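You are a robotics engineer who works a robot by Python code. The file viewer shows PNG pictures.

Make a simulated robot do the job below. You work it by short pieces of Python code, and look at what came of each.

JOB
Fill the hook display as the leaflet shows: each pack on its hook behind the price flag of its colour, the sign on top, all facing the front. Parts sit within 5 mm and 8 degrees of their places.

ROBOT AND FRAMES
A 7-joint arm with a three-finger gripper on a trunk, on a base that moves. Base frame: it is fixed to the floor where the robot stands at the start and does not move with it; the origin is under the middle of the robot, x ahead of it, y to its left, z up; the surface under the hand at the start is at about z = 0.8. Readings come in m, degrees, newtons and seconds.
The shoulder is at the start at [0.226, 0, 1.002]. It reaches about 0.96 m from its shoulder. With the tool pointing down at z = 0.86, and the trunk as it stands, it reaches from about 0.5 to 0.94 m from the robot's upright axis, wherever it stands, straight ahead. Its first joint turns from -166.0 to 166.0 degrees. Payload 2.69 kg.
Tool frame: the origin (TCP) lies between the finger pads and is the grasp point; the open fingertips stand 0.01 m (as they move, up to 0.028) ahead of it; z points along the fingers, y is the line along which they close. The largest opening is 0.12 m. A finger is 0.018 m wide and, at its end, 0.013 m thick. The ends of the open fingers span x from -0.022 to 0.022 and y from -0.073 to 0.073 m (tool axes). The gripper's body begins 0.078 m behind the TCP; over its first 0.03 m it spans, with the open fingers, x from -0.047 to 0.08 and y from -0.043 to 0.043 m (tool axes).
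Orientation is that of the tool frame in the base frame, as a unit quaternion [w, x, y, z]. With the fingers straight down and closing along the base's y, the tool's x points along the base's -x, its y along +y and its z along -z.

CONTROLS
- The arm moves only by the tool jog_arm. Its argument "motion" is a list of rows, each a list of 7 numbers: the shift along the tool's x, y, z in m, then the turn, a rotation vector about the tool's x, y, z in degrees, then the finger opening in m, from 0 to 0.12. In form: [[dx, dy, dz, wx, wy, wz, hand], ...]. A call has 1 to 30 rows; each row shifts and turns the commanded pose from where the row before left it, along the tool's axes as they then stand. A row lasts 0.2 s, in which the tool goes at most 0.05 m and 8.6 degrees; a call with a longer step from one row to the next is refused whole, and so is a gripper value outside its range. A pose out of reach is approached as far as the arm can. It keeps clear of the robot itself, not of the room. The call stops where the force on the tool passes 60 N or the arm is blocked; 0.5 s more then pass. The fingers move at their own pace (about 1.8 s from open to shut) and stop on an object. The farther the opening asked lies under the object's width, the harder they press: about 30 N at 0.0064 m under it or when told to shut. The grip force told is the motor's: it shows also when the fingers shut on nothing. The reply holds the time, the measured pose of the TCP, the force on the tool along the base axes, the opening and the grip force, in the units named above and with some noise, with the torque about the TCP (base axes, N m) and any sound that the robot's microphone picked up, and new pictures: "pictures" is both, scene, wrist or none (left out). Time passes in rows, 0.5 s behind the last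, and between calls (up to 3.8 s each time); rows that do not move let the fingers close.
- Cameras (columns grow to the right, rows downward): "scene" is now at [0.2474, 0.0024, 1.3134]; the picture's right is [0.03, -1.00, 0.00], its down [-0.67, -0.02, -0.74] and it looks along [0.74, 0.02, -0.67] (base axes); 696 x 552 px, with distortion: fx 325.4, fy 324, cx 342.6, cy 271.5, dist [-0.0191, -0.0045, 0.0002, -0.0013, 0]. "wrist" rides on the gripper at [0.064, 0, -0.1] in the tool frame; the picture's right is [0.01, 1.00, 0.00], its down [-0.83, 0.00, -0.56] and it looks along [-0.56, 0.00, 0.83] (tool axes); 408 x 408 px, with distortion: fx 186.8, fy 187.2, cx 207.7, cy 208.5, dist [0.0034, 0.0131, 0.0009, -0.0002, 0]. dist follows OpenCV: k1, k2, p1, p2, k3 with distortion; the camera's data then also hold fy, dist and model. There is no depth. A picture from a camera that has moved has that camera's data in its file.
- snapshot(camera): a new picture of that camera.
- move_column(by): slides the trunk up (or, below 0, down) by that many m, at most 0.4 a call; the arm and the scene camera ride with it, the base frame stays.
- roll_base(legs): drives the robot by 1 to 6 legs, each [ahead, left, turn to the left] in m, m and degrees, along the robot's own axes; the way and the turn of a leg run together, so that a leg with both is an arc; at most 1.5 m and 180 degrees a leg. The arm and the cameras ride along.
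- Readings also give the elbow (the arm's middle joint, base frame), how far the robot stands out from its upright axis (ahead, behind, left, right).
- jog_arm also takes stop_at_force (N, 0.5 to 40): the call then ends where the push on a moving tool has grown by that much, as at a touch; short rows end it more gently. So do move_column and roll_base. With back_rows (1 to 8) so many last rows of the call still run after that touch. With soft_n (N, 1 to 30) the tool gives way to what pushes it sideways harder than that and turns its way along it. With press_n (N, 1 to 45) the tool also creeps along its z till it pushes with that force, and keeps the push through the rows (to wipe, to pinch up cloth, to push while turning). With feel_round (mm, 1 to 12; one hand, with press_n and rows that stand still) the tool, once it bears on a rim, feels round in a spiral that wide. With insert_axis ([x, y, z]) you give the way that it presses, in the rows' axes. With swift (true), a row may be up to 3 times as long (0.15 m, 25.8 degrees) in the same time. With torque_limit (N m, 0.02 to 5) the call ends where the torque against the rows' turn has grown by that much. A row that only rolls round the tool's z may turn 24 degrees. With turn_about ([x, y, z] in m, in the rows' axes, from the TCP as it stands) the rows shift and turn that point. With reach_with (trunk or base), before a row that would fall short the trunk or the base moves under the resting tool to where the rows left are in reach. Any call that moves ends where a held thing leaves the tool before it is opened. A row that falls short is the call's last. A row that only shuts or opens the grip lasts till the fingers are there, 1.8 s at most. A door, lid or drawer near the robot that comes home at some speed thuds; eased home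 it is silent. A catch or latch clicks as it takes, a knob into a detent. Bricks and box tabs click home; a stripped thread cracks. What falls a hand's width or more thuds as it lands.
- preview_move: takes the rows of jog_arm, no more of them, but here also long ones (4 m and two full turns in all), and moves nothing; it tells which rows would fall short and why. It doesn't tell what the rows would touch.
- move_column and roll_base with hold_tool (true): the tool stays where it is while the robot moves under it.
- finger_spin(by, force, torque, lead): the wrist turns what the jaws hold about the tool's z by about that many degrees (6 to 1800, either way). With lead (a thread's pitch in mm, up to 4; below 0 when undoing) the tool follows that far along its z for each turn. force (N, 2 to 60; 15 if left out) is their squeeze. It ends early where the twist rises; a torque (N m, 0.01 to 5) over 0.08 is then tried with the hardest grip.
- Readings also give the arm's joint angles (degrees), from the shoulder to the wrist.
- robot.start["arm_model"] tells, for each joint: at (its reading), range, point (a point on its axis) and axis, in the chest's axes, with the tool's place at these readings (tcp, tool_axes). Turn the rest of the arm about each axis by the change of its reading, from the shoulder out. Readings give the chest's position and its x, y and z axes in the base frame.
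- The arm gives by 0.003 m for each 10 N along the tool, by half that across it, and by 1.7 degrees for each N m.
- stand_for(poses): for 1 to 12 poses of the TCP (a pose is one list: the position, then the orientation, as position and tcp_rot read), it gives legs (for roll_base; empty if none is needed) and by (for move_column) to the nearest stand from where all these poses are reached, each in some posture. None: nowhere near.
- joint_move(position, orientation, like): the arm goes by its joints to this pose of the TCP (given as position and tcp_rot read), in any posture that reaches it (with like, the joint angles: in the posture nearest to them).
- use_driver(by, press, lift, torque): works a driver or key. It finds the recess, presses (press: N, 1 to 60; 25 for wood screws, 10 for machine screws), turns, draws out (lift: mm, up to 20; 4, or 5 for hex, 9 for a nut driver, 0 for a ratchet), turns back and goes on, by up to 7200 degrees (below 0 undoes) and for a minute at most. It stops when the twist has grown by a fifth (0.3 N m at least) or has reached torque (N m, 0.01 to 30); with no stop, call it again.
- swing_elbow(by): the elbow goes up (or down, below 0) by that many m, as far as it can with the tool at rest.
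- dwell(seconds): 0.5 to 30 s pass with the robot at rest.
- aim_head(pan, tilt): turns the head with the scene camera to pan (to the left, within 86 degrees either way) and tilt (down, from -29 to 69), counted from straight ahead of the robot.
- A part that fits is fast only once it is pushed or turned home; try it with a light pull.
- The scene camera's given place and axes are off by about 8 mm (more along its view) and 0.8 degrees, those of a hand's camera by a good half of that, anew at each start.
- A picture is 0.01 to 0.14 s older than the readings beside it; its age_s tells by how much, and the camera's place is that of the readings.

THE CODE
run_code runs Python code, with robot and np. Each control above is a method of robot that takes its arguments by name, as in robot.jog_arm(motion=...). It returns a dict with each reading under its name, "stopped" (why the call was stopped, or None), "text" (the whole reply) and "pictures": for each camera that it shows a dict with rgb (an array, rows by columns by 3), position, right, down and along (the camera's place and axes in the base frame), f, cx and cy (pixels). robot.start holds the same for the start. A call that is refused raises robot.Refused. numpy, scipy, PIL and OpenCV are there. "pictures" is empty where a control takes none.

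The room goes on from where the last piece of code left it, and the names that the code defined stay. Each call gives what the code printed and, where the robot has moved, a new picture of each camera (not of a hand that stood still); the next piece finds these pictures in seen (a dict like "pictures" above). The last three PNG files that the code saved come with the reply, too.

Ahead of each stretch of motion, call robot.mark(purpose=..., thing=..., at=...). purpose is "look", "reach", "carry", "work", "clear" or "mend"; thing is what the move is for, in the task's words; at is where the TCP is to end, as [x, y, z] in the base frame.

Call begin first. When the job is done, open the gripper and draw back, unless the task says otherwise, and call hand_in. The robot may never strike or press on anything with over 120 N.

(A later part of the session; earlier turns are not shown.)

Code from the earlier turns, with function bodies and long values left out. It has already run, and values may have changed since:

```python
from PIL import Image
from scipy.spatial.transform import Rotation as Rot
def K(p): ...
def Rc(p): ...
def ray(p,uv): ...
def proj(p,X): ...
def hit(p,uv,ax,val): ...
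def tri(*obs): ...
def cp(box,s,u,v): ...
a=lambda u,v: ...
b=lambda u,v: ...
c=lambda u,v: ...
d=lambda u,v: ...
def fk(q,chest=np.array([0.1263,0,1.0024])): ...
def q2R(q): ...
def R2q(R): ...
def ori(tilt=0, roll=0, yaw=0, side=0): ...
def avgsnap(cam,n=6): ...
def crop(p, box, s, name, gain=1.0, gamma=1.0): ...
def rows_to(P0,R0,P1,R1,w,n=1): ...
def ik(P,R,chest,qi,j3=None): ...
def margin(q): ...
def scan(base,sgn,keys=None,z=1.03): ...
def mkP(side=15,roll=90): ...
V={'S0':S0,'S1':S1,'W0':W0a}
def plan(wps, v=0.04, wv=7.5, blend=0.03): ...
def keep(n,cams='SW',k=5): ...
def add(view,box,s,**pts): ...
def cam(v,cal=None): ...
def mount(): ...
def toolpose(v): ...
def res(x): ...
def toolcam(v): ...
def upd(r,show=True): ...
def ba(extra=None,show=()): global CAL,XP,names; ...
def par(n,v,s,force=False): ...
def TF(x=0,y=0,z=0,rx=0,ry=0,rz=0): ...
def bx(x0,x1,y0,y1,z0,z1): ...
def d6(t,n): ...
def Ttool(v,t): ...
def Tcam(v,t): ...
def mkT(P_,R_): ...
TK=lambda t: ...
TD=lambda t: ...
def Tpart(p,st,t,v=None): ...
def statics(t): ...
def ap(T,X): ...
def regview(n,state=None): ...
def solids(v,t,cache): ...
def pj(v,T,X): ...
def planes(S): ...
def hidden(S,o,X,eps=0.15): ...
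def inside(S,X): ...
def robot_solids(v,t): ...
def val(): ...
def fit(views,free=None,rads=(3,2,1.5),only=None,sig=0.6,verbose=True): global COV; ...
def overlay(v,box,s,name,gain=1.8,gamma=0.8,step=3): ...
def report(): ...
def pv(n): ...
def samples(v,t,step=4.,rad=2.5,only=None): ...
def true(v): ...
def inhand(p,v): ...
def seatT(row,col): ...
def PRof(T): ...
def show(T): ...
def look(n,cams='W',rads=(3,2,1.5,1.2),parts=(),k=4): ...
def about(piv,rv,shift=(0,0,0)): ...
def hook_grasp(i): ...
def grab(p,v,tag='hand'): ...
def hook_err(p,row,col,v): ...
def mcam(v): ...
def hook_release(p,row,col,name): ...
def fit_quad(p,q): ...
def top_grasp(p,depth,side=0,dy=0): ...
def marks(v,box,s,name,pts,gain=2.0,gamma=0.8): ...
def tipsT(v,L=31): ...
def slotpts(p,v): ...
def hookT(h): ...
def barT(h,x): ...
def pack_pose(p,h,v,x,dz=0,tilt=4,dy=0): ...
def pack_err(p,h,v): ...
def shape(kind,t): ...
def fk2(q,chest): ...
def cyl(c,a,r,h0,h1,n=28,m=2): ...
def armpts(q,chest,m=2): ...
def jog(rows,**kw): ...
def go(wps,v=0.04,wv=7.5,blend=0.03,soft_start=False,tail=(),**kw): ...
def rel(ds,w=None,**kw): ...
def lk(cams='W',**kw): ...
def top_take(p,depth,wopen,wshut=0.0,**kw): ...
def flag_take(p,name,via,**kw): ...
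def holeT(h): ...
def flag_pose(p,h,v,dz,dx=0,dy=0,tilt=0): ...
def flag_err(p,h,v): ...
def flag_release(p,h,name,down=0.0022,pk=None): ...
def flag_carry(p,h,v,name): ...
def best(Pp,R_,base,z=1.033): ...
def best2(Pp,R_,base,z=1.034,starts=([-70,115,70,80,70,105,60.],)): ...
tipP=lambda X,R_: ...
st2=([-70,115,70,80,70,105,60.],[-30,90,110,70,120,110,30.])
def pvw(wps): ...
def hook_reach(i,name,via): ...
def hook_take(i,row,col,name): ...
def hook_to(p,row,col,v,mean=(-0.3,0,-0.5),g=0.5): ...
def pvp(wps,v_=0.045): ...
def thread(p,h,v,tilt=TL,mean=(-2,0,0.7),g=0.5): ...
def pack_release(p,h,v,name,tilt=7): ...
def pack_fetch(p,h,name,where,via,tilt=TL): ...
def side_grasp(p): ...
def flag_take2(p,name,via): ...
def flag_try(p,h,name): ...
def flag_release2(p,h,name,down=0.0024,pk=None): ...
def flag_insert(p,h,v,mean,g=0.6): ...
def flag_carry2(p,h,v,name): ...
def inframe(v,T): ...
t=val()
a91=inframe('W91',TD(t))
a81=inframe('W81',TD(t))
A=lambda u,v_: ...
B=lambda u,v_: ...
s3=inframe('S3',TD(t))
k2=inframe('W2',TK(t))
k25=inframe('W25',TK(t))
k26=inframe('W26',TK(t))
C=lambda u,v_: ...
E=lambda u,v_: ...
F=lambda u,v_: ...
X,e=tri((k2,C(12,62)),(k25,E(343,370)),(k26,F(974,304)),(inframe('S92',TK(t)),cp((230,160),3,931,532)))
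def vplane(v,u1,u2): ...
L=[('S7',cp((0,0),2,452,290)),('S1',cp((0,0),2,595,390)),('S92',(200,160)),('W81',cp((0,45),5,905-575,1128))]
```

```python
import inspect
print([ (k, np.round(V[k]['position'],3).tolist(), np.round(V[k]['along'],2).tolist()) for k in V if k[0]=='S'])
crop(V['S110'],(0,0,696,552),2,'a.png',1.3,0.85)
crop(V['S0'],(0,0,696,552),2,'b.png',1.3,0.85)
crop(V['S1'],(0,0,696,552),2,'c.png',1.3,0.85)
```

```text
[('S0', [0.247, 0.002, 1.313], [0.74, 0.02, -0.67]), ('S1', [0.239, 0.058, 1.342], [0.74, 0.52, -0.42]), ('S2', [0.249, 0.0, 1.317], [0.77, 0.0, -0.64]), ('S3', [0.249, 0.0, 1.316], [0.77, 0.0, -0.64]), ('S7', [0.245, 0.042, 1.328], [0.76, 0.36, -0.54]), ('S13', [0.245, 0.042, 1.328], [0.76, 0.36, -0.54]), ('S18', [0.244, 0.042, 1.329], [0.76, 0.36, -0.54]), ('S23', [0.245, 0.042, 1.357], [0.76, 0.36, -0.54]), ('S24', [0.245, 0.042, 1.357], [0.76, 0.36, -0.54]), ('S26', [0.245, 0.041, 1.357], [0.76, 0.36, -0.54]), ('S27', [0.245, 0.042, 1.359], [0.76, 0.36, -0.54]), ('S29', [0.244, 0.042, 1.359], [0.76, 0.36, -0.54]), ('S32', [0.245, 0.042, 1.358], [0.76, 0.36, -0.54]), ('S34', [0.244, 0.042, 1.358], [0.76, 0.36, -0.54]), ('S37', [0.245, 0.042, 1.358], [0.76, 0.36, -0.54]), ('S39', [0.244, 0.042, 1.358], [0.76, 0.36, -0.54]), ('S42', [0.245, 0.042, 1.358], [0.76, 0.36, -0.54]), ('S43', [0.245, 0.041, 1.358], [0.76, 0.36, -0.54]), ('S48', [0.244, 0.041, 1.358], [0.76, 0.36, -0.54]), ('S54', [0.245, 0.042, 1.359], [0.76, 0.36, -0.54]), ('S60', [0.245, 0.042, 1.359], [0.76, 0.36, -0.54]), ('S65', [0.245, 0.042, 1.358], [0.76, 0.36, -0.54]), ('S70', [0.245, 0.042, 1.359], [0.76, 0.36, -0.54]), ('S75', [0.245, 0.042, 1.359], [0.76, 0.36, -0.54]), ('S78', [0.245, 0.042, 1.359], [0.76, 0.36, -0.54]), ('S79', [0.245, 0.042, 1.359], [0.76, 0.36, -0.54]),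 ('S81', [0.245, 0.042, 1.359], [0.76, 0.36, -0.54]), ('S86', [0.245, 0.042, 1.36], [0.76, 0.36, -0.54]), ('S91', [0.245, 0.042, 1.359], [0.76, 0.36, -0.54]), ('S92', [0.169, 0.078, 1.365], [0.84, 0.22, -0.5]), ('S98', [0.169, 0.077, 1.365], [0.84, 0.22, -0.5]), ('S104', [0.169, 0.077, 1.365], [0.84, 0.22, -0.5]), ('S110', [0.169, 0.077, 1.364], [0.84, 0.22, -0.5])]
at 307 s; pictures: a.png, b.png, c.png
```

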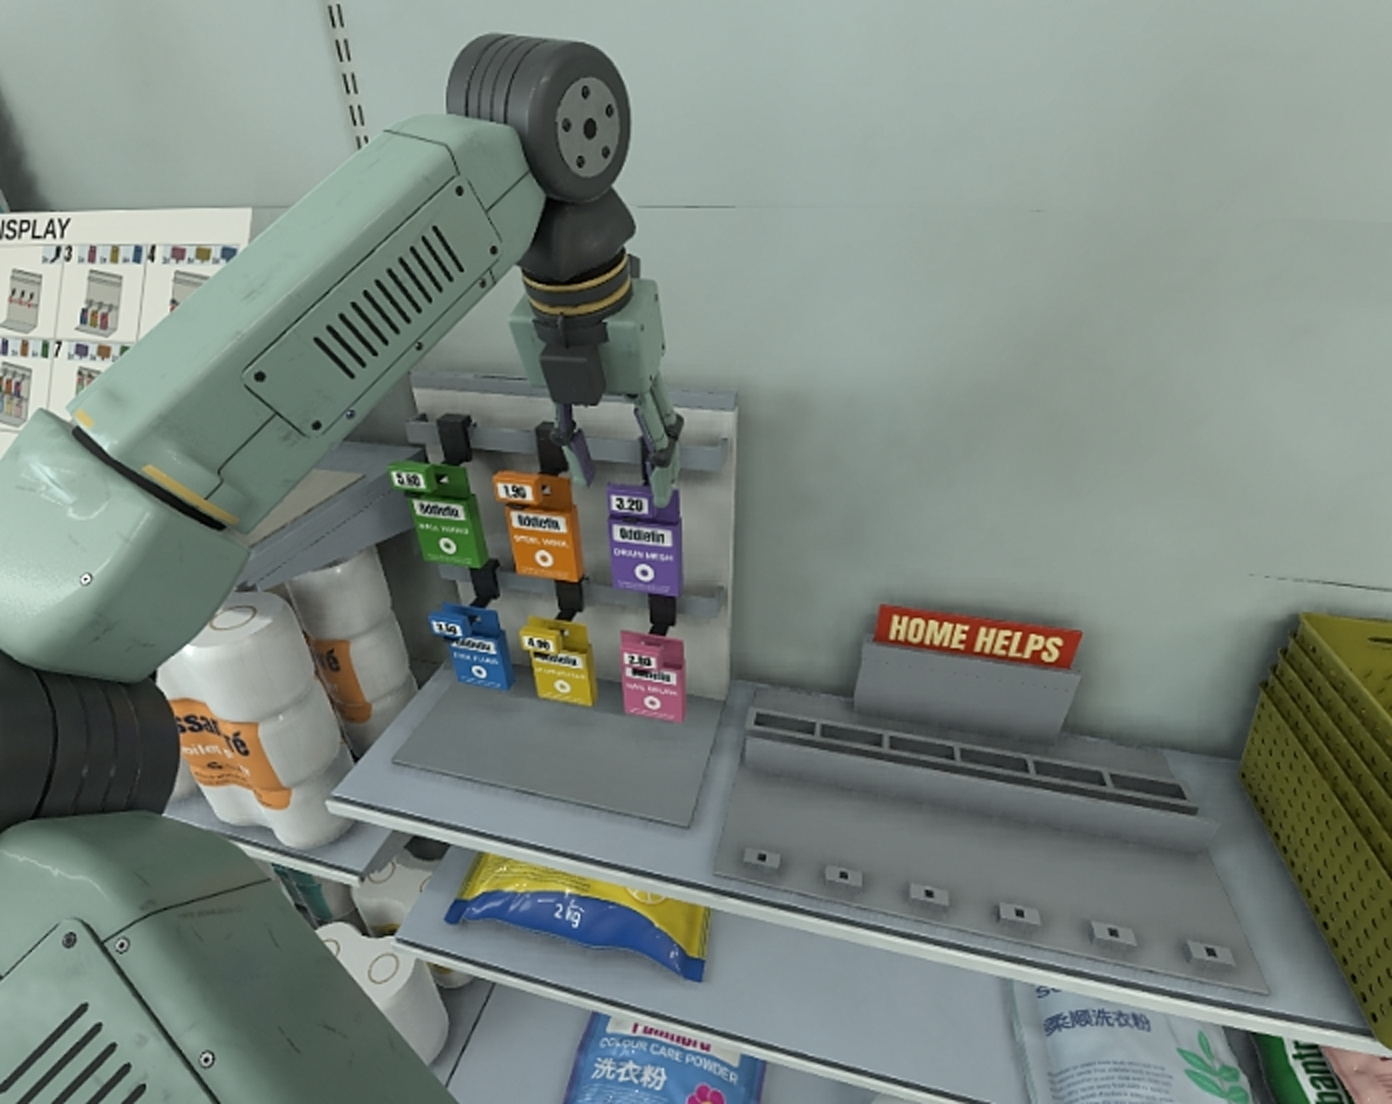

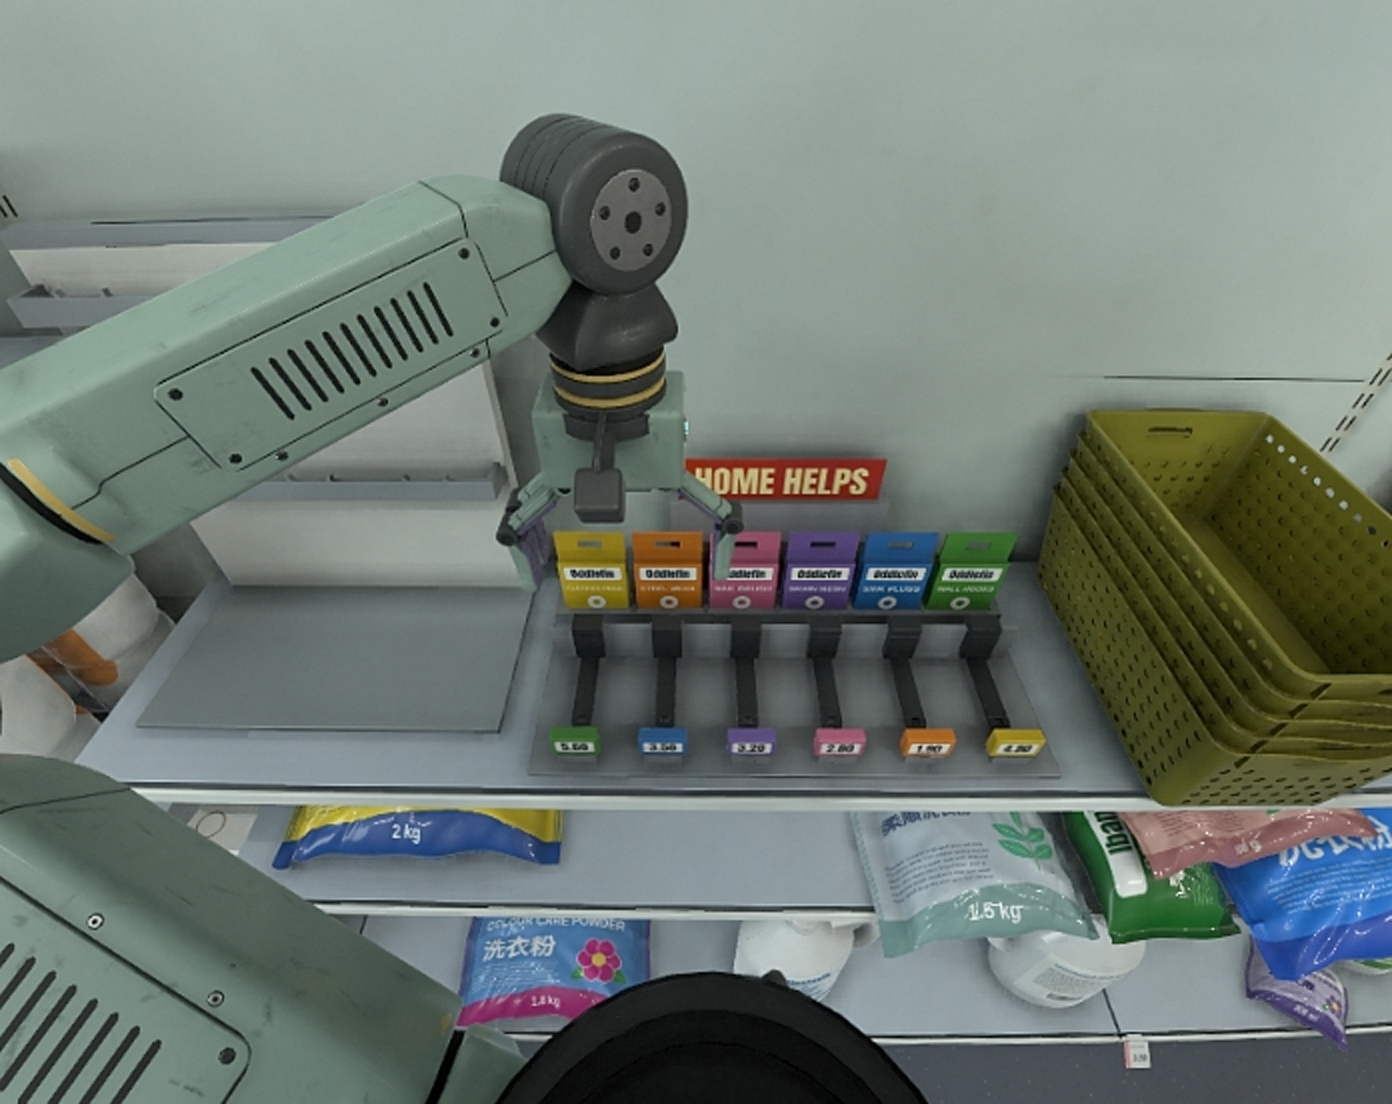

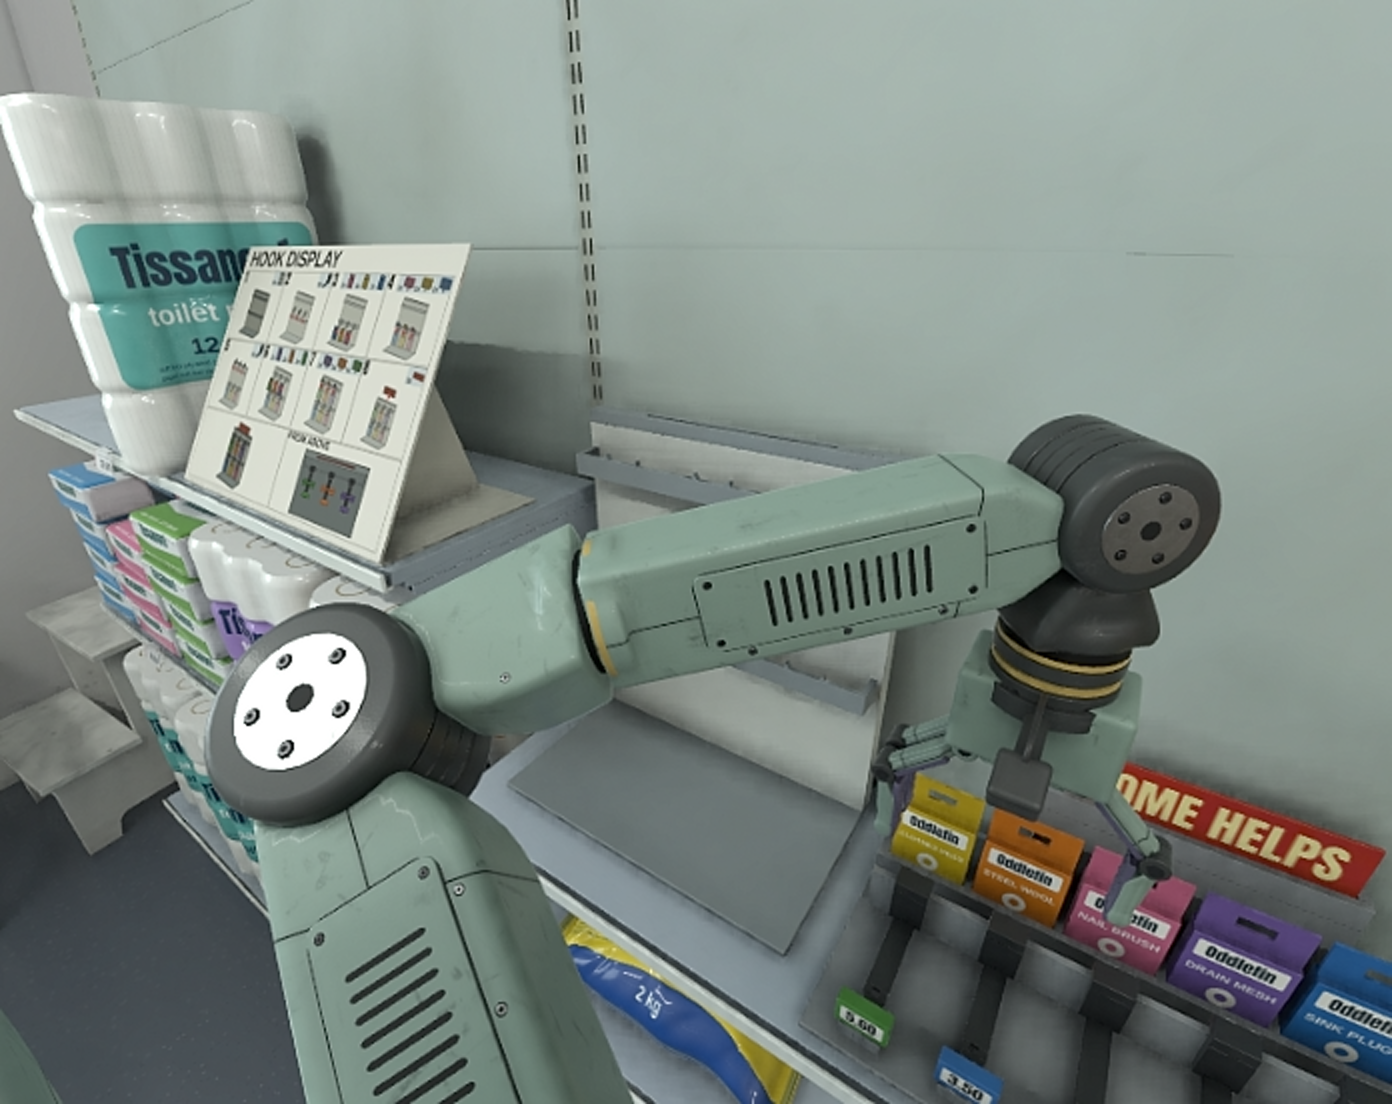

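```python
print([ (k, np.round(V[k]['position'],2).tolist(), np.round(V[k]['along'],2).tolist()) for k in V if k[0]=='W'])
for v,uv in [('S110',(330,103)),('S110',(660,290)),('S0',(600,189)),('S1',(260,124))]:
    print(v,[np.round(hit(mcam(v),uv,0,x),3) for x in (0.777,0.8)])
```

```text
[('W0', [0.51, 0.06, 1.1], [0.56, 0.0, -0.83]), ('W2', [0.57, -0.15, 1.08], [0.11, 0.56, -0.82]), ('W3', [0.58, -0.25, 1.04], [-0.21, -0.01, -0.98]), ('W4', [0.6, -0.26, 0.95], [-0.3, -0.0, -0.95]), ('W5', [0.6, -0.26, 0.95], [-0.3, -0.0, -0.95]), ('W6', [0.6, -0.26, 0.99], [-0.3, -0.0, -0.95]), ('W7', [0.65, 0.25, 1.12], [-0.3, -0.0, -0.95]), ('W1', [0.51, 0.06, 1.1], [0.56, 0.0, -0.83]), ('W8', [0.66, 0.25, 1.11], [-0.29, -0.01, -0.96]), ('W9', [0.66, 0.25, 1.09], [-0.29, -0.01, -0.96]), ('W10', [0.66, 0.25, 1.09], [-0.29, -0.01, -0.96]), ('W11', [0.66, 0.25, 1.08], [-0.28, -0.01, -0.96]), ('W12', [0.66, 0.25, 1.08], [-0.3, -0.0, -0.95]), ('W13', [0.65, 0.25, 1.1], [-0.3, -0.0, -0.95]), ('W14', [0.6, -0.19, 0.99], [-0.31, -0.01, -0.95]), ('W15', [0.6, -0.19, 0.96], [-0.3, -0.0, -0.95]), ('W16', [0.65, 0.35, 1.11], [-0.31, -0.0, -0.95]), ('W17', [0.66, 0.36, 1.08], [-0.31, -0.01, -0.95]), ('W18', [0.65, 0.36, 1.1], [-0.3, -0.01, -0.95]), ('W19', [0.6, -0.11, 0.99], [-0.31, -0.01, -0.95]), ('W20', [0.6, -0.11, 0.95], [-0.31, -0.01, -0.95]), ('W21', [0.65, 0.46, 1.1], [-0.31, -0.0, -0.95]), ('W22', [0.66, 0.46, 1.08], [-0.31, -0.02, -0.95]), ('W23', [0.66, 0.46, 1.11], [-0.32, -0.02, -0.95]), ('W24', [0.7, -0.25, 1.06], [-0.01, 0.56, -0.83]), ('W25', [0.7, -0.25, 1.03], [-0.01, 0.56, -0.83]), ('W26', [0.7, -0.25, 1.07], [-0.01, 0.56, -0.83]), ('W27', [0.58, 0.4, 1.07], [0.05, 0.56, -0.83]), ('W28', [0.64, 0.39, 1.07], [0.05, 0.57, -0.82]), ('W29', [0.64, 0.39, 1.09], [0.02, 0.56, -0.83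]), ('W30', [0.7, 0.05, 1.06], [-0.0, 0.56, -0.83]), ('W31', [0.7, 0.05, 1.03], [-0.0, 0.56, -0.83]), ('W32', [0.58, 0.29, 1.07], [0.05, 0.56, -0.83]), ('W33', [0.64, 0.29, 1.07], [0.05, 0.56, -0.83]), ('W34', [0.64, 0.29, 1.09], [0.02, 0.56, -0.83]), ('W35', [0.7, -0.1, 1.06], [-0.01, 0.56, -0.83]), ('W36', [0.7, -0.1, 1.03], [-0.01, 0.55, -0.83]), ('W37', [0.58, 0.18, 1.07], [0.05, 0.56, -0.83]), ('W38', [0.64, 0.19, 1.07], [0.05, 0.55, -0.83]), ('W39', [0.64, 0.19, 1.09], [0.02, 0.56, -0.83]), ('W40', [0.53, -0.03, 0.98], [-0.01, 0.56, -0.83]), ('W41', [0.53, -0.03, 0.95], [-0.01, 0.55, -0.83]), ('W42', [0.53, -0.03, 0.99], [-0.01, 0.55, -0.83]), ('W43', [0.61, 0.39, 1.1], [-0.0, 0.56, -0.83]), ('W44', [0.61, 0.39, 1.09], [0.01, 0.57, -0.82]), ('W45', [0.62, 0.39, 1.08], [0.01, 0.56, -0.83]), ('W46', [0.61, 0.39, 1.08], [0.02, 0.56, -0.83]), ('W47', [0.61, 0.39, 1.08], [0.0, 0.56, -0.83]), ('W48', [0.6, 0.39, 1.11], [0.01, 0.56, -0.82]), ('W49', [0.53, -0.33, 0.98], [-0.01, 0.56, -0.83]), ('W50', [0.53, -0.32, 0.95], [-0.01, 0.56, -0.83]), ('W51', [0.62, 0.29, 1.09], [-0.01, 0.56, -0.83]), ('W52', [0.62, 0.29, 1.07], [0.01, 0.57, -0.82]), ('W53', [0.62, 0.29, 1.08], [0.0, 0.57, -0.82]), ('W54', [0.61, 0.29, 1.1], [0.0, 0.57, -0.82]), ('W55', [0.53, -0.18, 0.98], [-0.01, 0.56, -0.83]), ('W56', [0.53, -0.18, 0.95], [-0.01, 0.56, -0.83]), ('W57', [0.62, 0.19, 1.09], [-0.01, 0.56, -0.83]), ('W58', [0.62, 0.18, 1.07], [0.0, 0.57, -0.82]), ('W59', [0.62, 0.18, 1.08], [-0.0, 0.57, -0.82]), ('W60', [0.61, 0.18, 1.1], [-0.0, 0.57, -0.82]), ('W61', [0.6, -0.04, 0.99], [-0.31, -0.01, -0.95]), ('W62', [0.6, -0.04, 0.95], [-0.3, -0.0, -0.95]), ('W63', [0.65, 0.46, 1.27], [-0.32, 0.0, -0.95]), ('W64', [0.66, 0.46, 1.25], [-0.32, -0.0, -0.95]), ('W65', [0.65, 0.46, 1.27], [-0.32, -0.0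, -0.95]), ('W66', [0.6, 0.03, 0.99], [-0.31, -0.01, -0.95]), ('W67', [0.6, 0.04, 0.95], [-0.31, -0.01, -0.95]), ('W68', [0.65, 0.36, 1.27], [-0.32, -0.01, -0.95]), ('W69', [0.66, 0.36, 1.25], [-0.31, -0.01, -0.95]), ('W70', [0.65, 0.35, 1.28], [-0.31, -0.01, -0.95]), ('W71', [0.6, 0.11, 0.98], [-0.31, -0.0, -0.95]), ('W72', [0.6, 0.11, 0.96], [-0.31, -0.0, -0.95]), ('W73', [0.65, 0.25, 1.28], [-0.33, -0.01, -0.94]), ('W74', [0.66, 0.25, 1.25], [-0.31, -0.01, -0.95]), ('W75', [0.65, 0.25, 1.28], [-0.31, -0.01, -0.95]), ('W76', [0.7, -0.33, 1.06], [-0.01, 0.55, -0.83]), ('W77', [0.7, -0.33, 1.04], [-0.01, 0.56, -0.83]), ('W78', [0.7, -0.32, 1.08], [-0.01, 0.56, -0.83]), ('W79', [0.57, 0.39, 1.24], [0.11, 0.56, -0.82]), ('W80', [0.63, 0.4, 1.24], [0.11, 0.55, -0.83]), ('W81', [0.62, 0.4, 1.26], [0.14, 0.56, -0.82]), ('W82', [0.7, -0.03, 1.06], [-0.01, 0.56, -0.83]), ('W83', [0.7, -0.03, 1.04], [-0.01, 0.56, -0.83]), ('W84', [0.57, 0.29, 1.24], [0.11, 0.56, -0.82]), ('W85', [0.64, 0.29, 1.24], [0.11, 0.56, -0.82]), ('W86', [0.62, 0.29, 1.26], [0.15, 0.57, -0.81]), ('W87', [0.7, -0.17, 1.06], [-0.01, 0.55, -0.83]), ('W88', [0.7, -0.18, 1.04], [-0.01, 0.56, -0.83]), ('W89', [0.57, 0.18, 1.24], [0.11, 0.56, -0.82]), ('W90', [0.63, 0.18, 1.25], [0.11, 0.56, -0.82]), ('W91', [0.62, 0.19, 1.26], [0.14, 0.55, -0.82]), ('W92', [0.53, 0.24, 1.26], [0.14, 0.55, -0.82]), ('W93', [0.55, 0.11, 0.99], [-0.24, -0.01, -0.97]), ('W94', [0.55, 0.11, 0.96], [-0.24, 0.0, -0.97]), ('W95', [0.64, 0.46, 1.27], [-0.23, -0.0, -0.97]), ('W96', [0.63, 0.46, 1.25], [-0.22, -0.0, -0.98]), ('W97', [0.63, 0.46, 1.25], [-0.22, -0.0, -0.97]), ('W98', [0.62, 0.46, 1.29], [-0.22, 0.0, -0.97]), ('W99', [0.55, -0.19, 0.99], [-0.24, -0.0, -0.97]), ('W100', [0.55, -0.19, 0.96], [-0.24, -0.0, -0.97]), ('W101', [0.64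, 0.35, 1.27], [-0.24, -0.0, -0.97]), ('W102', [0.64, 0.35, 1.25], [-0.22, -0.0, -0.97]), ('W103', [0.64, 0.36, 1.26], [-0.23, -0.0, -0.97]), ('W104', [0.62, 0.36, 1.29], [-0.23, -0.0, -0.97]), ('W105', [0.55, -0.04, 0.99], [-0.23, -0.01, -0.97]), ('W106', [0.55, -0.04, 0.96], [-0.24, -0.01, -0.97]), ('W107', [0.64, 0.25, 1.27], [-0.24, -0.01, -0.97]), ('W108', [0.64, 0.25, 1.25], [-0.22, -0.01, -0.97]), ('W109', [0.64, 0.25, 1.26], [-0.23, -0.01, -0.97]), ('W110', [0.62, 0.25, 1.29], [-0.23, -0.01, -0.97])]
S110 [array([0.777, 0.266, 1.333]), array([0.8  , 0.273, 1.332])]
S110 [array([ 0.777, -0.359,  1.035]), array([ 0.8  , -0.376,  1.023])]
S0 [array([ 0.777, -0.447,  1.034]), array([ 0.8  , -0.467,  1.022])]
S1 [array([0.777, 0.661, 1.333]), array([0.8  , 0.687, 1.332])]
at 307 s; pictures: none, as the robot has not moved
```

```python
def strip(vs,name,s=2,gain=1.6):
    Image.fromarray(np.hstack([crop(V[v],(0,0,408,408),s,None,gain,0.8) for v in vs])).save(name)
strip(['W76','W78'],'a.png');strip(['W30','W87'],'b.png');strip(['W81','W91'],'c.png')
```

```text
at 307 s; pictures: a.png, b.png, c.png
```

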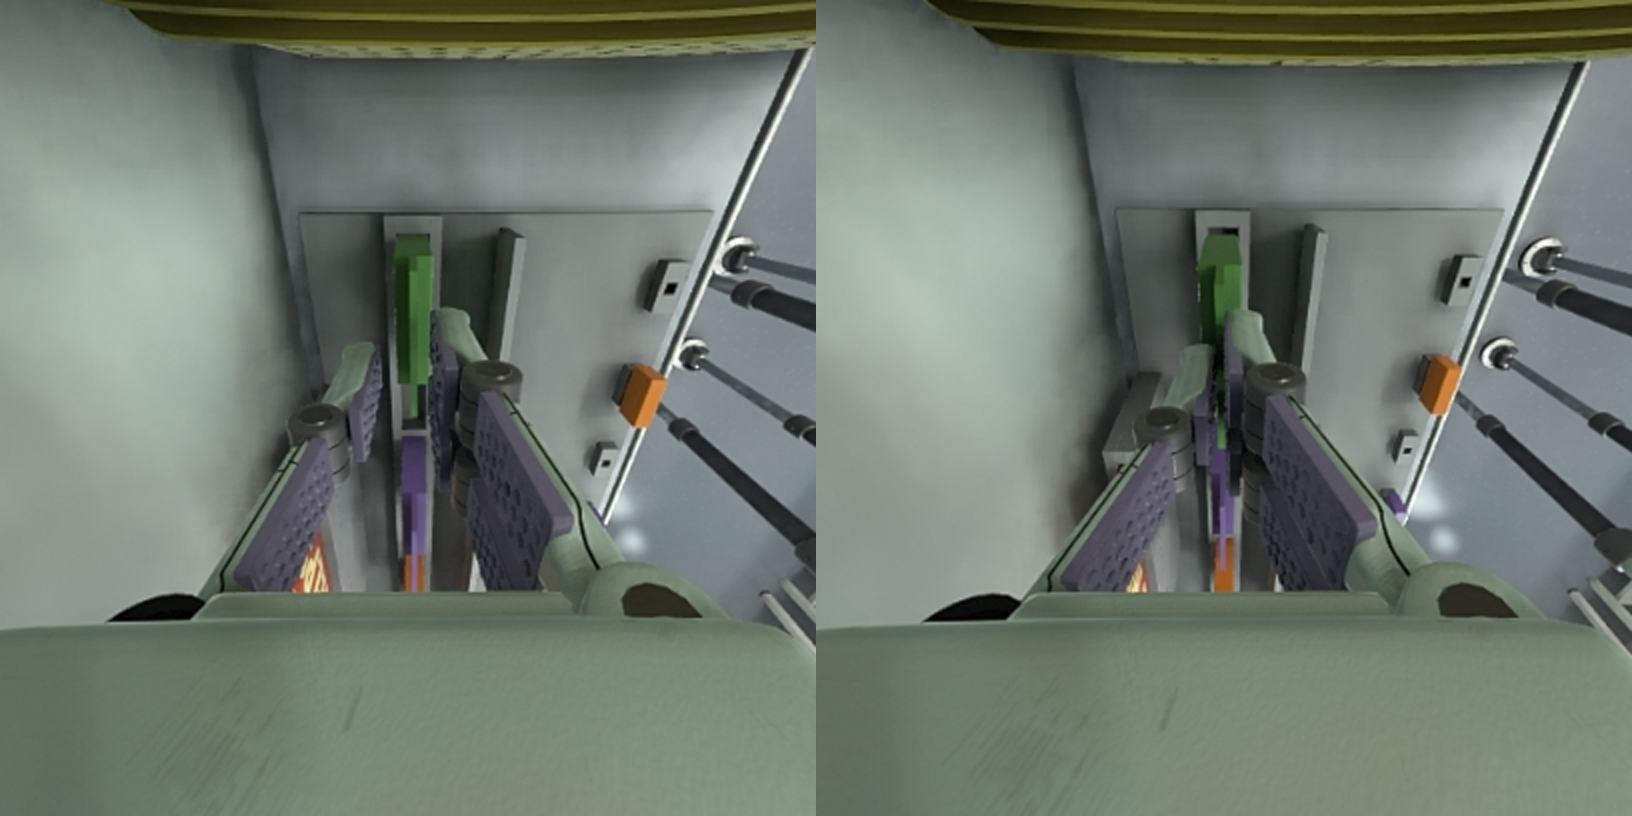

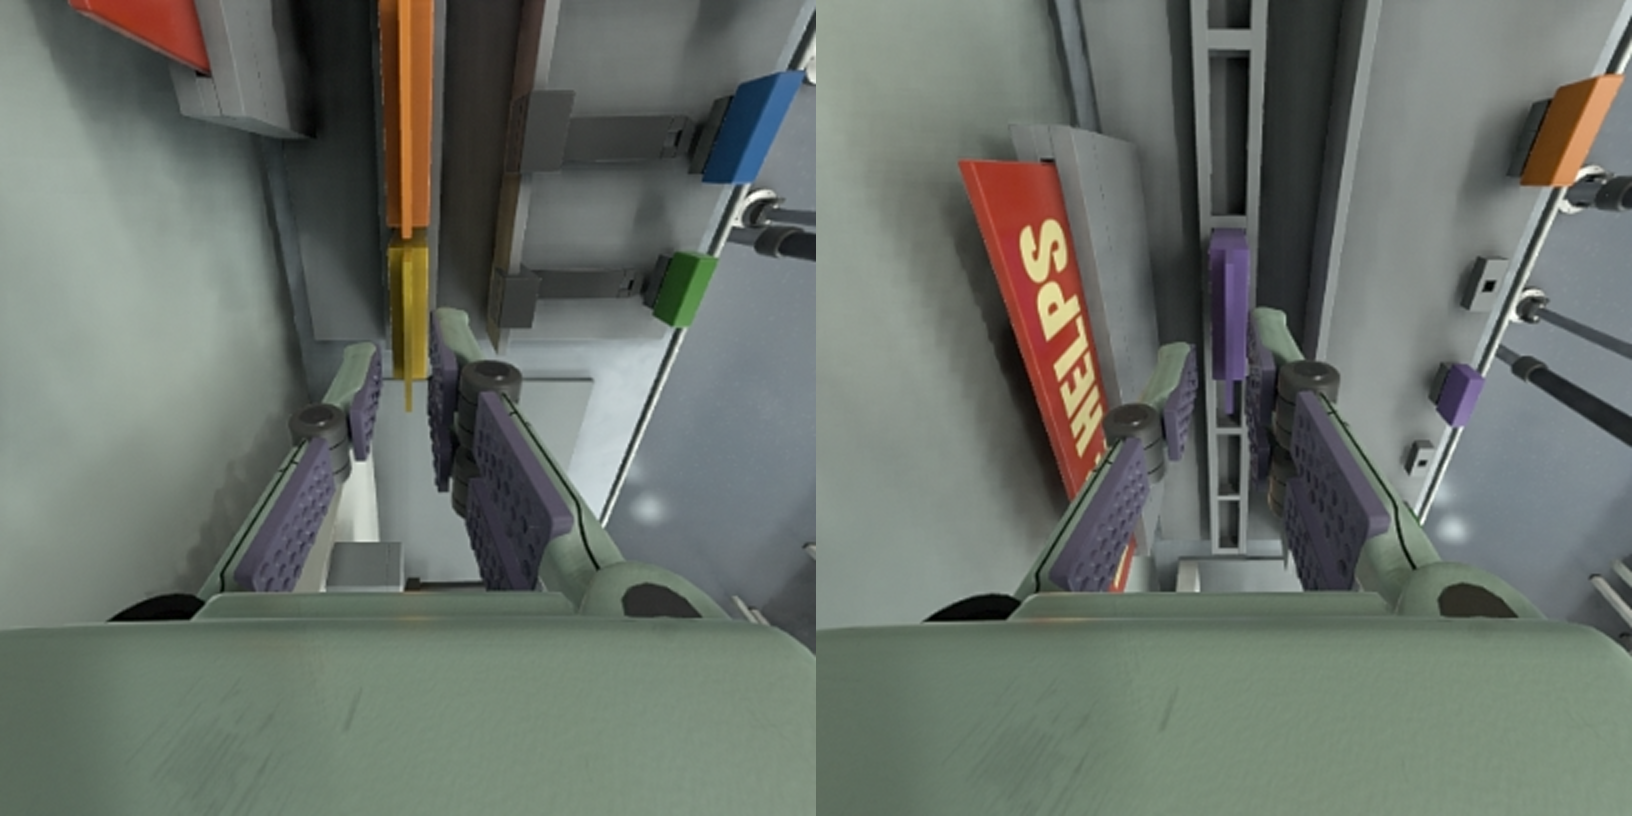

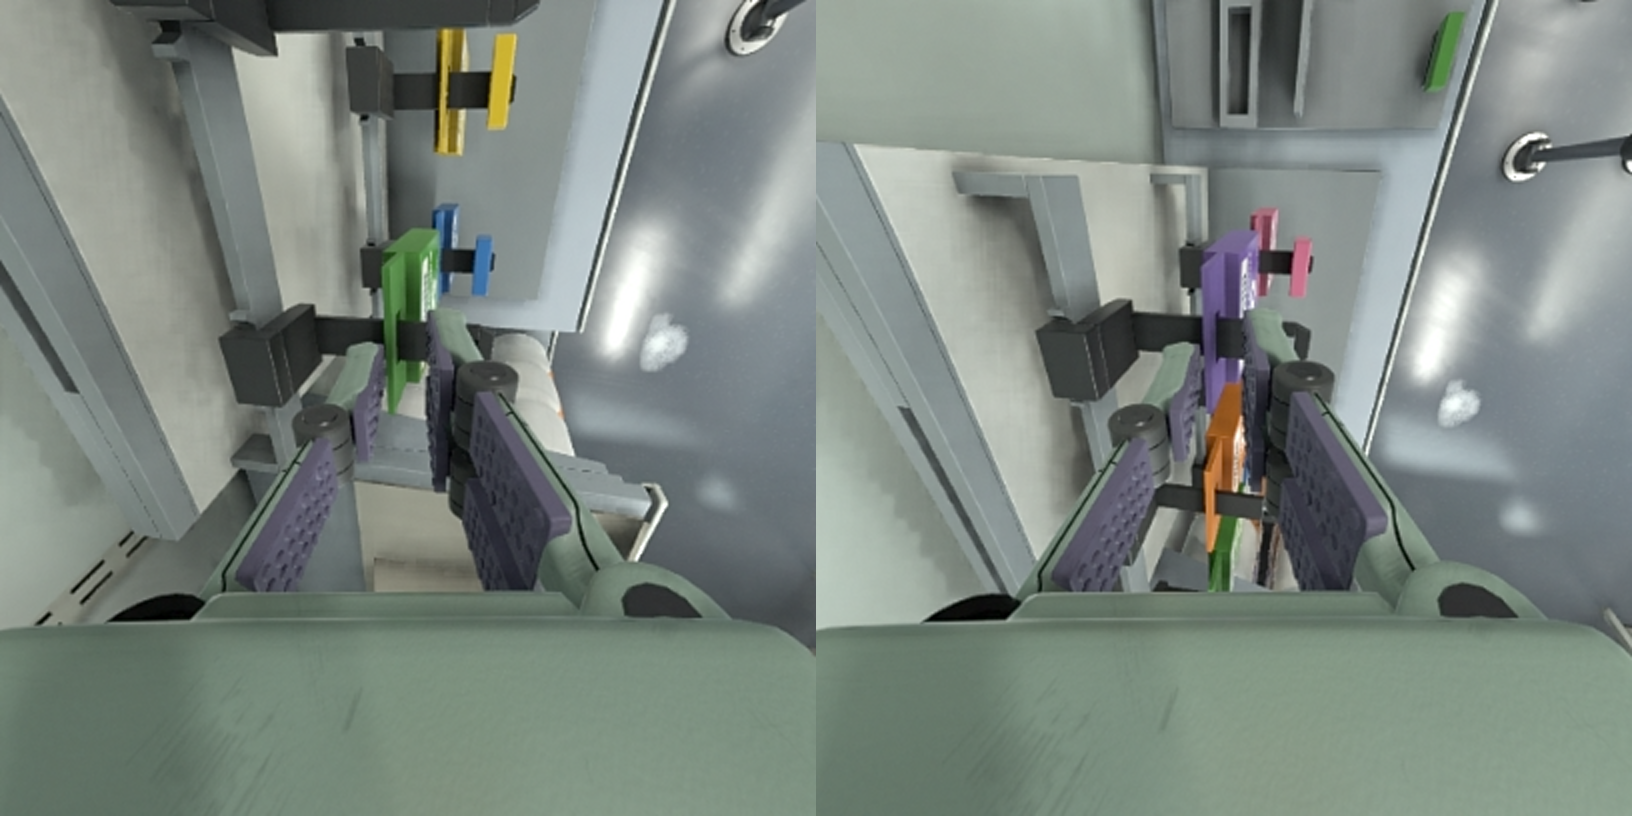

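```python
for v,uvs in [('W76',[(127.5,40),(141.5,115)]),('W30',[(133,90),(148,170)]),('W87',[(119.5,10),(130,60)])]:
    print(v,[np.round(hit(mcam(v),uv,2,0.8),4) for uv in uvs])
pts=[(778,555,z) for z in range(1100,1300,20)]
for v in V:
    if v[0]=='W':
        try:
            u=pj(v,Tcam(v,val()),np.array(pts,float));T=Tcam(v,val());zz=(np.array(pts)-T[:3,3])@T[:3,2]
            ok=(u[:,0]>3)&(u[:,0]<405)&(u[:,1]>3)&(u[:,1]<305)&(zz>0)
            if ok.sum(): print(v,ok.sum(),np.round(T[:3,3]),end='; ')
        except Exception as e: pass
```

```text
W76 [array([ 0.7807, -0.3605,  0.8   ]), array([ 0.7799, -0.2912,  0.8   ])]
W30 [array([0.779 , 0.0565, 0.8   ]), array([0.7781, 0.155 , 0.8   ])]
W87 [array([ 0.7819, -0.2299,  0.8   ]), array([ 0.7806, -0.1935,  0.8   ])]
W79 3 [ 563.  396. 1246.]; W80 4 [ 628.  398. 1244.]; W81 6 [ 614.  396. 1263.]; W84 2 [ 565.  293. 1242.]; W85 2 [ 631.  290. 1246.]; W86 3 [ 614.  290. 1259.]; W92 2 [ 532.  239. 1264.];
at 307 s; pictures: none, as the robot has not moved
```

```python
box=(0,250,110,320)
crop(V['W81'],box,10,'a.png',1.6,0.8)
for uv in [(50,286),(33,302),(64,272)]:
    print([np.round(hit(mcam('W81'),uv,1,y),4) for y in (0.55,0.555,0.56)])
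for v,uvs in [('S1',[(286,5),(298,190)]),('S110',[(168,8),(179,60)])]:
    print(v,[[np.round(hit(mcam(v),uv,0,x),4) for x in (0.77,0.79)] for uv in uvs])
crop(V['W87'],(60,50,180,130),10,'b.png',1.8,0.8)
crop(V['S110'],(230,110,370,270),7,'c.png',1.8,0.8)
print({k:round(v,2) for k,v in val().items() if '.' not in k})
```

```text
[array([0.7684, 0.55  , 1.1863]), array([0.7734, 0.555 , 1.1838]), array([0.7784, 0.56  , 1.1813])]
[array([0.7692, 0.55  , 1.2009]), array([0.7742, 0.555 , 1.1989]), array([0.7793, 0.56  , 1.1968])]
[array([0.7683, 0.55  , 1.1714]), array([0.7733, 0.555 , 1.1684]), array([0.7783, 0.56  , 1.1654])]
S1 [[array([0.77  , 0.5531, 1.5316]), array([0.79  , 0.5715, 1.5385])], [array([0.77  , 0.5537, 1.1987]), array([0.79  , 0.5722, 1.1933])]]
S110 [[array([0.77  , 0.5538, 1.4844]), array([0.79  , 0.5694, 1.4882])], [array([0.77  , 0.5537, 1.406 ]), array([0.79  , 0.5693, 1.4072])]]
{'kx': np.float64(637.15), 'ky': np.float64(-74.92), 'kyaw': np.float64(0.51), 'tz': np.float64(801.6), 'tx0': np.float64(-126.94), 'tw': np.float64(455.93), 'rt': np.float64(5.58), 'krw': np.float64(439.93), 'krz': np.float64(845.72), 'kp': np.float64(74.1), 'hw': np.float64(27.67), 'hd': np.float64(19.11), 'ht': np.float64(9.21), 'hp': np.float64(8.65), 'hph': np.float64(43.28), 'hbz': np.float64(39.99), 'hbt': np.float64(3.42), 'hbw': np.float64(17.75), 'hbl': np.float64(79.61), 'hox': np.float64(69.88), 'hos': np.float64(6.89), 'htw': np.float64(11.54), 'htg': np.float64(4.01), 'htl': np.float64(13.0), 'hgap': np.float64(9.58), 'fx': np.float64(-107.6), 'fz': np.float64(837.48), 'ft': np.float64(11.53), 'fw': np.float64(39.44), 'fh': np.float64(23.03), 'px': np.float64(59.84), 'pw': np.float64(65.82), 'pt': np.float64(17.08), 'pz': np.float64(912.9), 'phh': np.float64(37.45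), 'pht': np.float64(3.16), 'ps0': np.float64(9.25), 'psh': np.float64(9.86), 'psw': np.float64(24.02), 'wx': np.float64(42.81), 'wt': np.float64(6.88), 'wz': np.float64(817.36), 'ww': np.float64(456.23), 'sx': np.float64(121.1), 'sz': np.float64(953.85), 'sw': np.float64(199.3), 'st': np.float64(4.03), 'sh': np.float64(60.0), 'shz': np.float64(908.0), 'shx': np.float64(-9.0), 'shw': np.float64(214.0), 'dx': np.float64(727.1), 'dy': np.float64(355.98), 'dyaw': np.float64(0.51), 'dw': np.float64(338.5), 'dpl': np.float64(176.57), 'dpz': np.float64(802.82), 'dbt': np.float64(20.38), 'dtz': np.float64(1179.66), 'dcz': np.float64(14.0), 'rx': np.float64(-30.61), 'rw': np.float64(329.49), 'rbw': np.float64(5.69), 'rh': np.float64(22.25), 'rz0': np.float64(970.84), 'rz1': np.float64(1141.06), 'dp': np.float64(105.01), 'lg': np.float64(14.75), 'lt': np.float64(2.07), 'lh': np.float64(4.68), 'lf': np.float64(3.19), 'slw': np.float64(204.0), 'slt': np.float64(3.97), 'cW0': np.float64(3.38), 'cW1': np.float64(1.87), 'cW2': np.float64(-0.88), 'cW3': np.float64(0.14), 'cW4': np.float64(0.35), 'cW5': np.float64(0.31), 'cS0': np.float64(-2.73), 'cS1': np.float64(1.18), 'cS2': np.float64(-9.32), 'cS3': np.float64(-0.65), 'cS4': np.float64(-0.18), 'cS5': np.float64(0.51), 'pH': np.float64(107.54)}
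at 307 s; pictures: a.png, b.png, c.png
```

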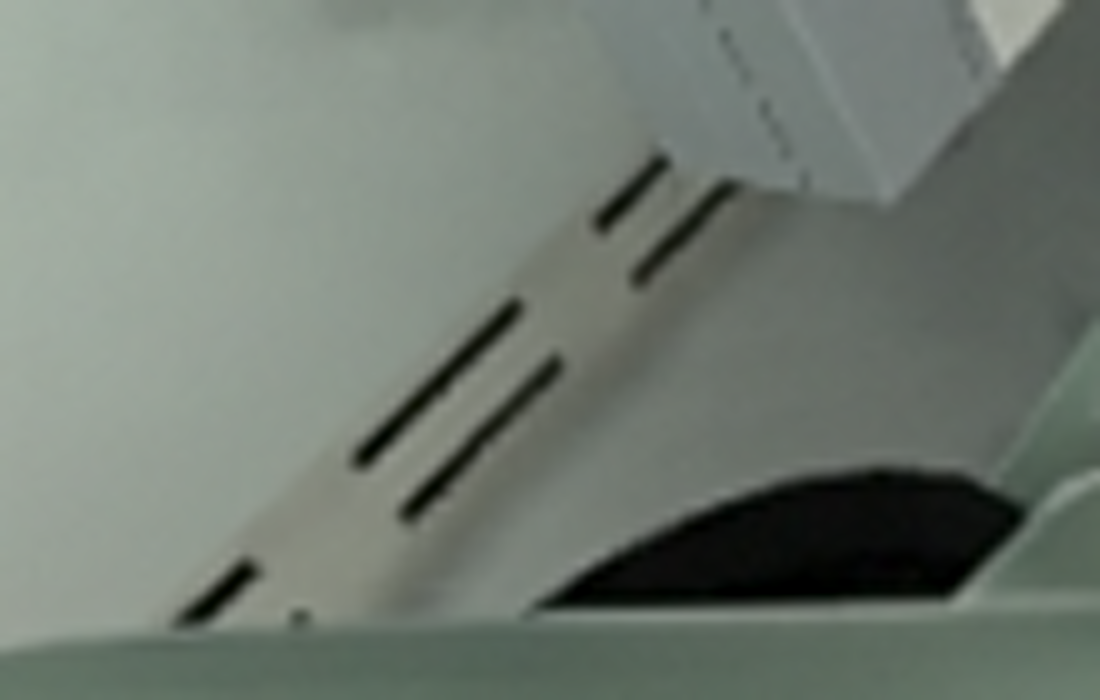

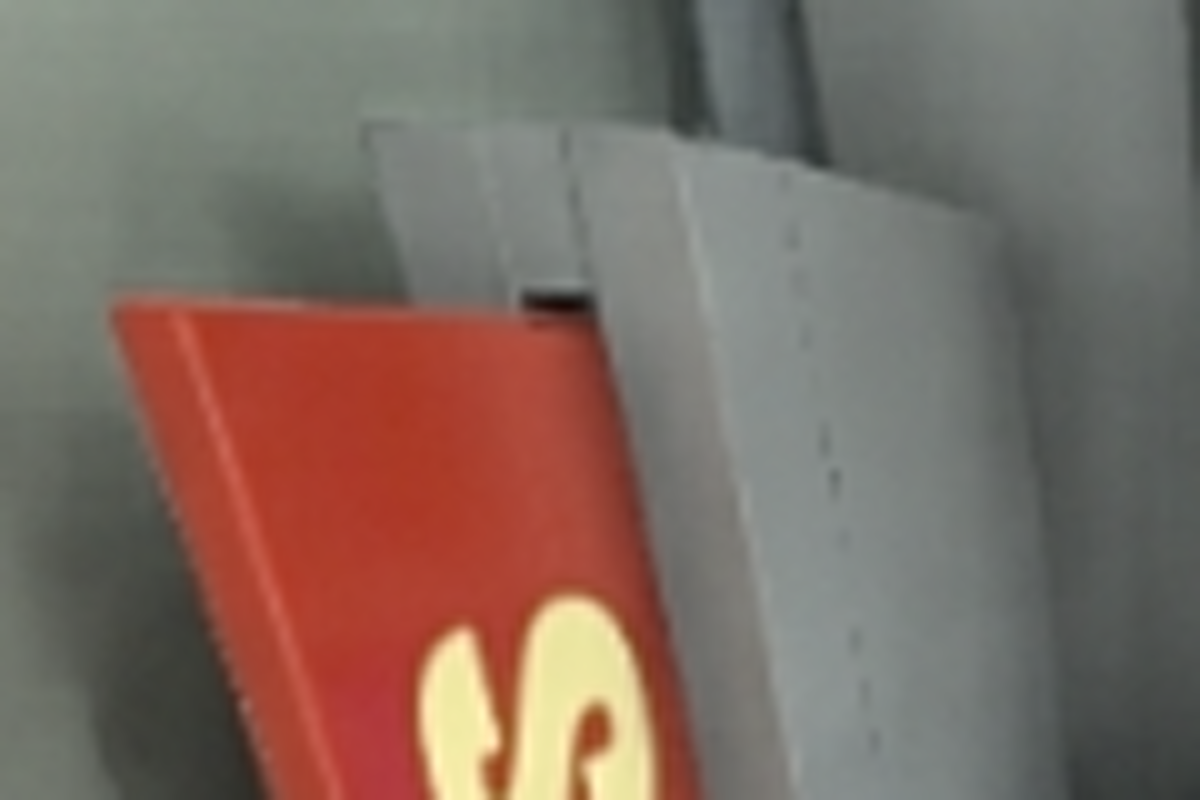

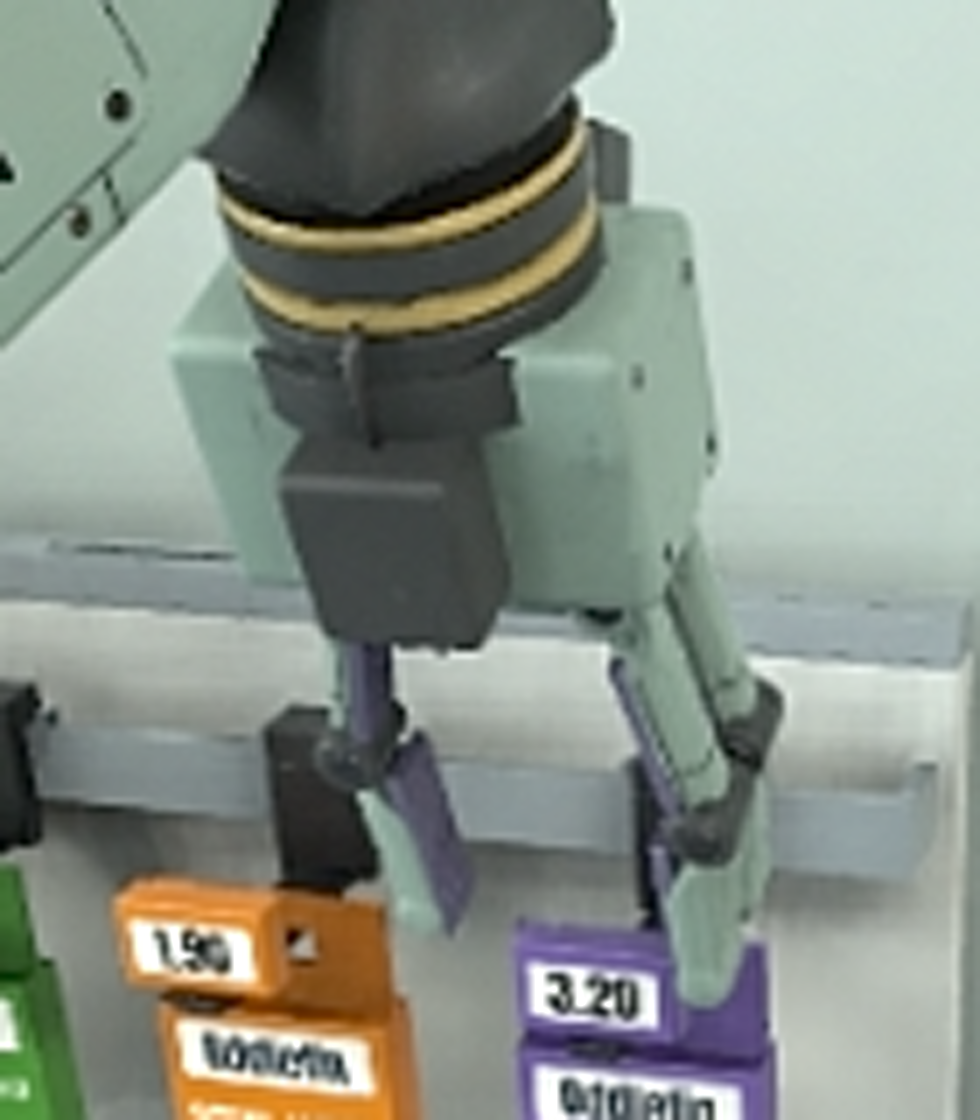

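```python
par('dtz',1181,0.3,True);par('dbt',18.2,0.3,True);par('slt',5,0.2,True);par('slw',202,0.5,True);par('dcz',12.5,0.4,True)
print(st2,[ (v,V[v].get('gw')) for v in ('W25','W26','W28','W77','W78')], V['W78'].keys())
Ry=lambda a:Rot.from_euler('y',a,degrees=True).as_matrix()
Rz=lambda a:Rot.from_euler('z',a,degrees=True).as_matrix()
Rx=lambda a:Rot.from_euler('x',a,degrees=True).as_matrix()
def oriS(phi,s): return Rz(0.51)@Ry(-phi)@ori(0,-90,0,s)
import time;t0=time.time()
for s in (35,40,45):
    for base in [(-0.084,-0.2),(-0.084,-0.3),(0,-0.2),(0,-0.3),(0.08,-0.2),(0.08,-0.3),(0.08,-0.4)]:
        Ra=ori(12.5,-90,0.5,s);Rb=oriS(12,s);Rc_=oriS(3.5,s)
        o=[best2(tipP(X,R_),R_,base,starts=st2) for X,R_ in [((0.759,-0.074,0.942),Ra),((0.746,-0.074,0.965),Rb),((0.733,0.356,1.245),Rc_),((0.733,0.356,1.226),Rc_)]]
        print(s,base,[x[0] for x in o],o[1][1],o[2][1])
print(time.time()-t0)
```

```text
([-70, 115, 70, 80, 70, 105, 60.0], [-30, 90, 110, 70, 120, 110, 30.0]) [('W25', None), ('W26', None), ('W28', None), ('W77', None), ('W78', None)] dict_keys(['position', 'right', 'down', 'along', 'f', 'cx', 'cy', 'fy', 'dist', 'model', 'age_s', 'rgb', 'P', 'R', 'w', 'Tt', 'g'])
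35 (-0.084, -0.2) [13.6, 10.8, -99, -99] [-41. 113.  94.  85. 100. 104.  47.] None
35 (-0.084, -0.3) [16.8, 13.9, -99, -99] [-51. 110.  91.  84. 106. 101.  57.] None
35 (0, -0.2) [11.1, 8.4, -99, -99] [-52. 116.  88. 104.  95. 107.  38.] None
35 (0, -0.3) [14.6, 11.8, -99, -99] [-63. 112.  86. 103. 102. 103.  49.] None
35 (0.08, -0.2) [9.4, 6.9, 6.0, 6.4] [-62. 117.  82. 120.  90. 108.  30.] [-53. 118.  39.  23. 158. 109. 137.]
35 (0.08, -0.3) [13.3, 10.6, -99, -99] [-75. 113.  80. 119.  97. 104.  44.] None
35 (0.08, -0.4) [17.8, 14.9, -99, -99] [-84. 109.  80. 113. 104. 100.  58.] None
40 (-0.084, -0.2) [12.4, 9.5, -99, -99] [-39. 115.  98.  85. 101. 106.  45.] None
40 (-0.084, -0.3) [15.7, 12.7, -99, -99] [-49. 111.  94.  85. 108. 102.  55.] None
40 (0, -0.2) [9.6, 6.8, -99, -99] [-49. 117.  92. 104.  97. 108.  36.] None
40 (0, -0.3) [13.2, 10.2, -99, -99] [-61. 114.  89. 104. 104. 105.  47.] None
40 (0.08, -0.2) [7.6, 5.0, 6.6, 7.4] [-59. 119.  85. 120.  91. 110.  28.] [-64. 117.  58.  39. 134. 108. 127.]
40 (0.08, -0.3) [11.6, 8.7, -99, -99] [-72. 115.  83. 120. 100. 106.  41.] None
40 (0.08, -0.4) [16.5, 13.4, -99, -99] [-82. 111.  83. 115. 108. 102.  55.] None
45 (-0.084, -0.2) [11.3, 8.3, -99, -99] [-36. 116. 102.  84. 102. 107.  44.] None
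45 (-0.084, -0.3) [14.7, 11.5, -99, -99] [-47. 112.  98.  85. 109. 103.  52.] None
45 (0, -0.2) [8.1, 5.2, -99, -99] [-46. 119.  96. 104.  98. 110.  34.] None
45 (0, -0.3) [11.8, 8.7, -99, -99] [-59. 115.  92. 104. 105. 106.  44.] None
45 (0.08, -0.2) [5.8, 3.1, 7.5, 8.3] [-55. 121.  89. 120.  92. 112.  25.] [-68. 116.  62.  49. 132. 107. 122.]
45 (0.08, -0.3) [9.9, 6.9, -99, -99] [-69. 117.  87. 120. 101. 108.  38.] None
45 (0.08, -0.4) [15.1, 11.8, -99, -99] [-80. 112.  86. 116. 111. 103.  52.] None
3.8256165981292725
at 307 s; pictures: none, as the robot has not moved
```

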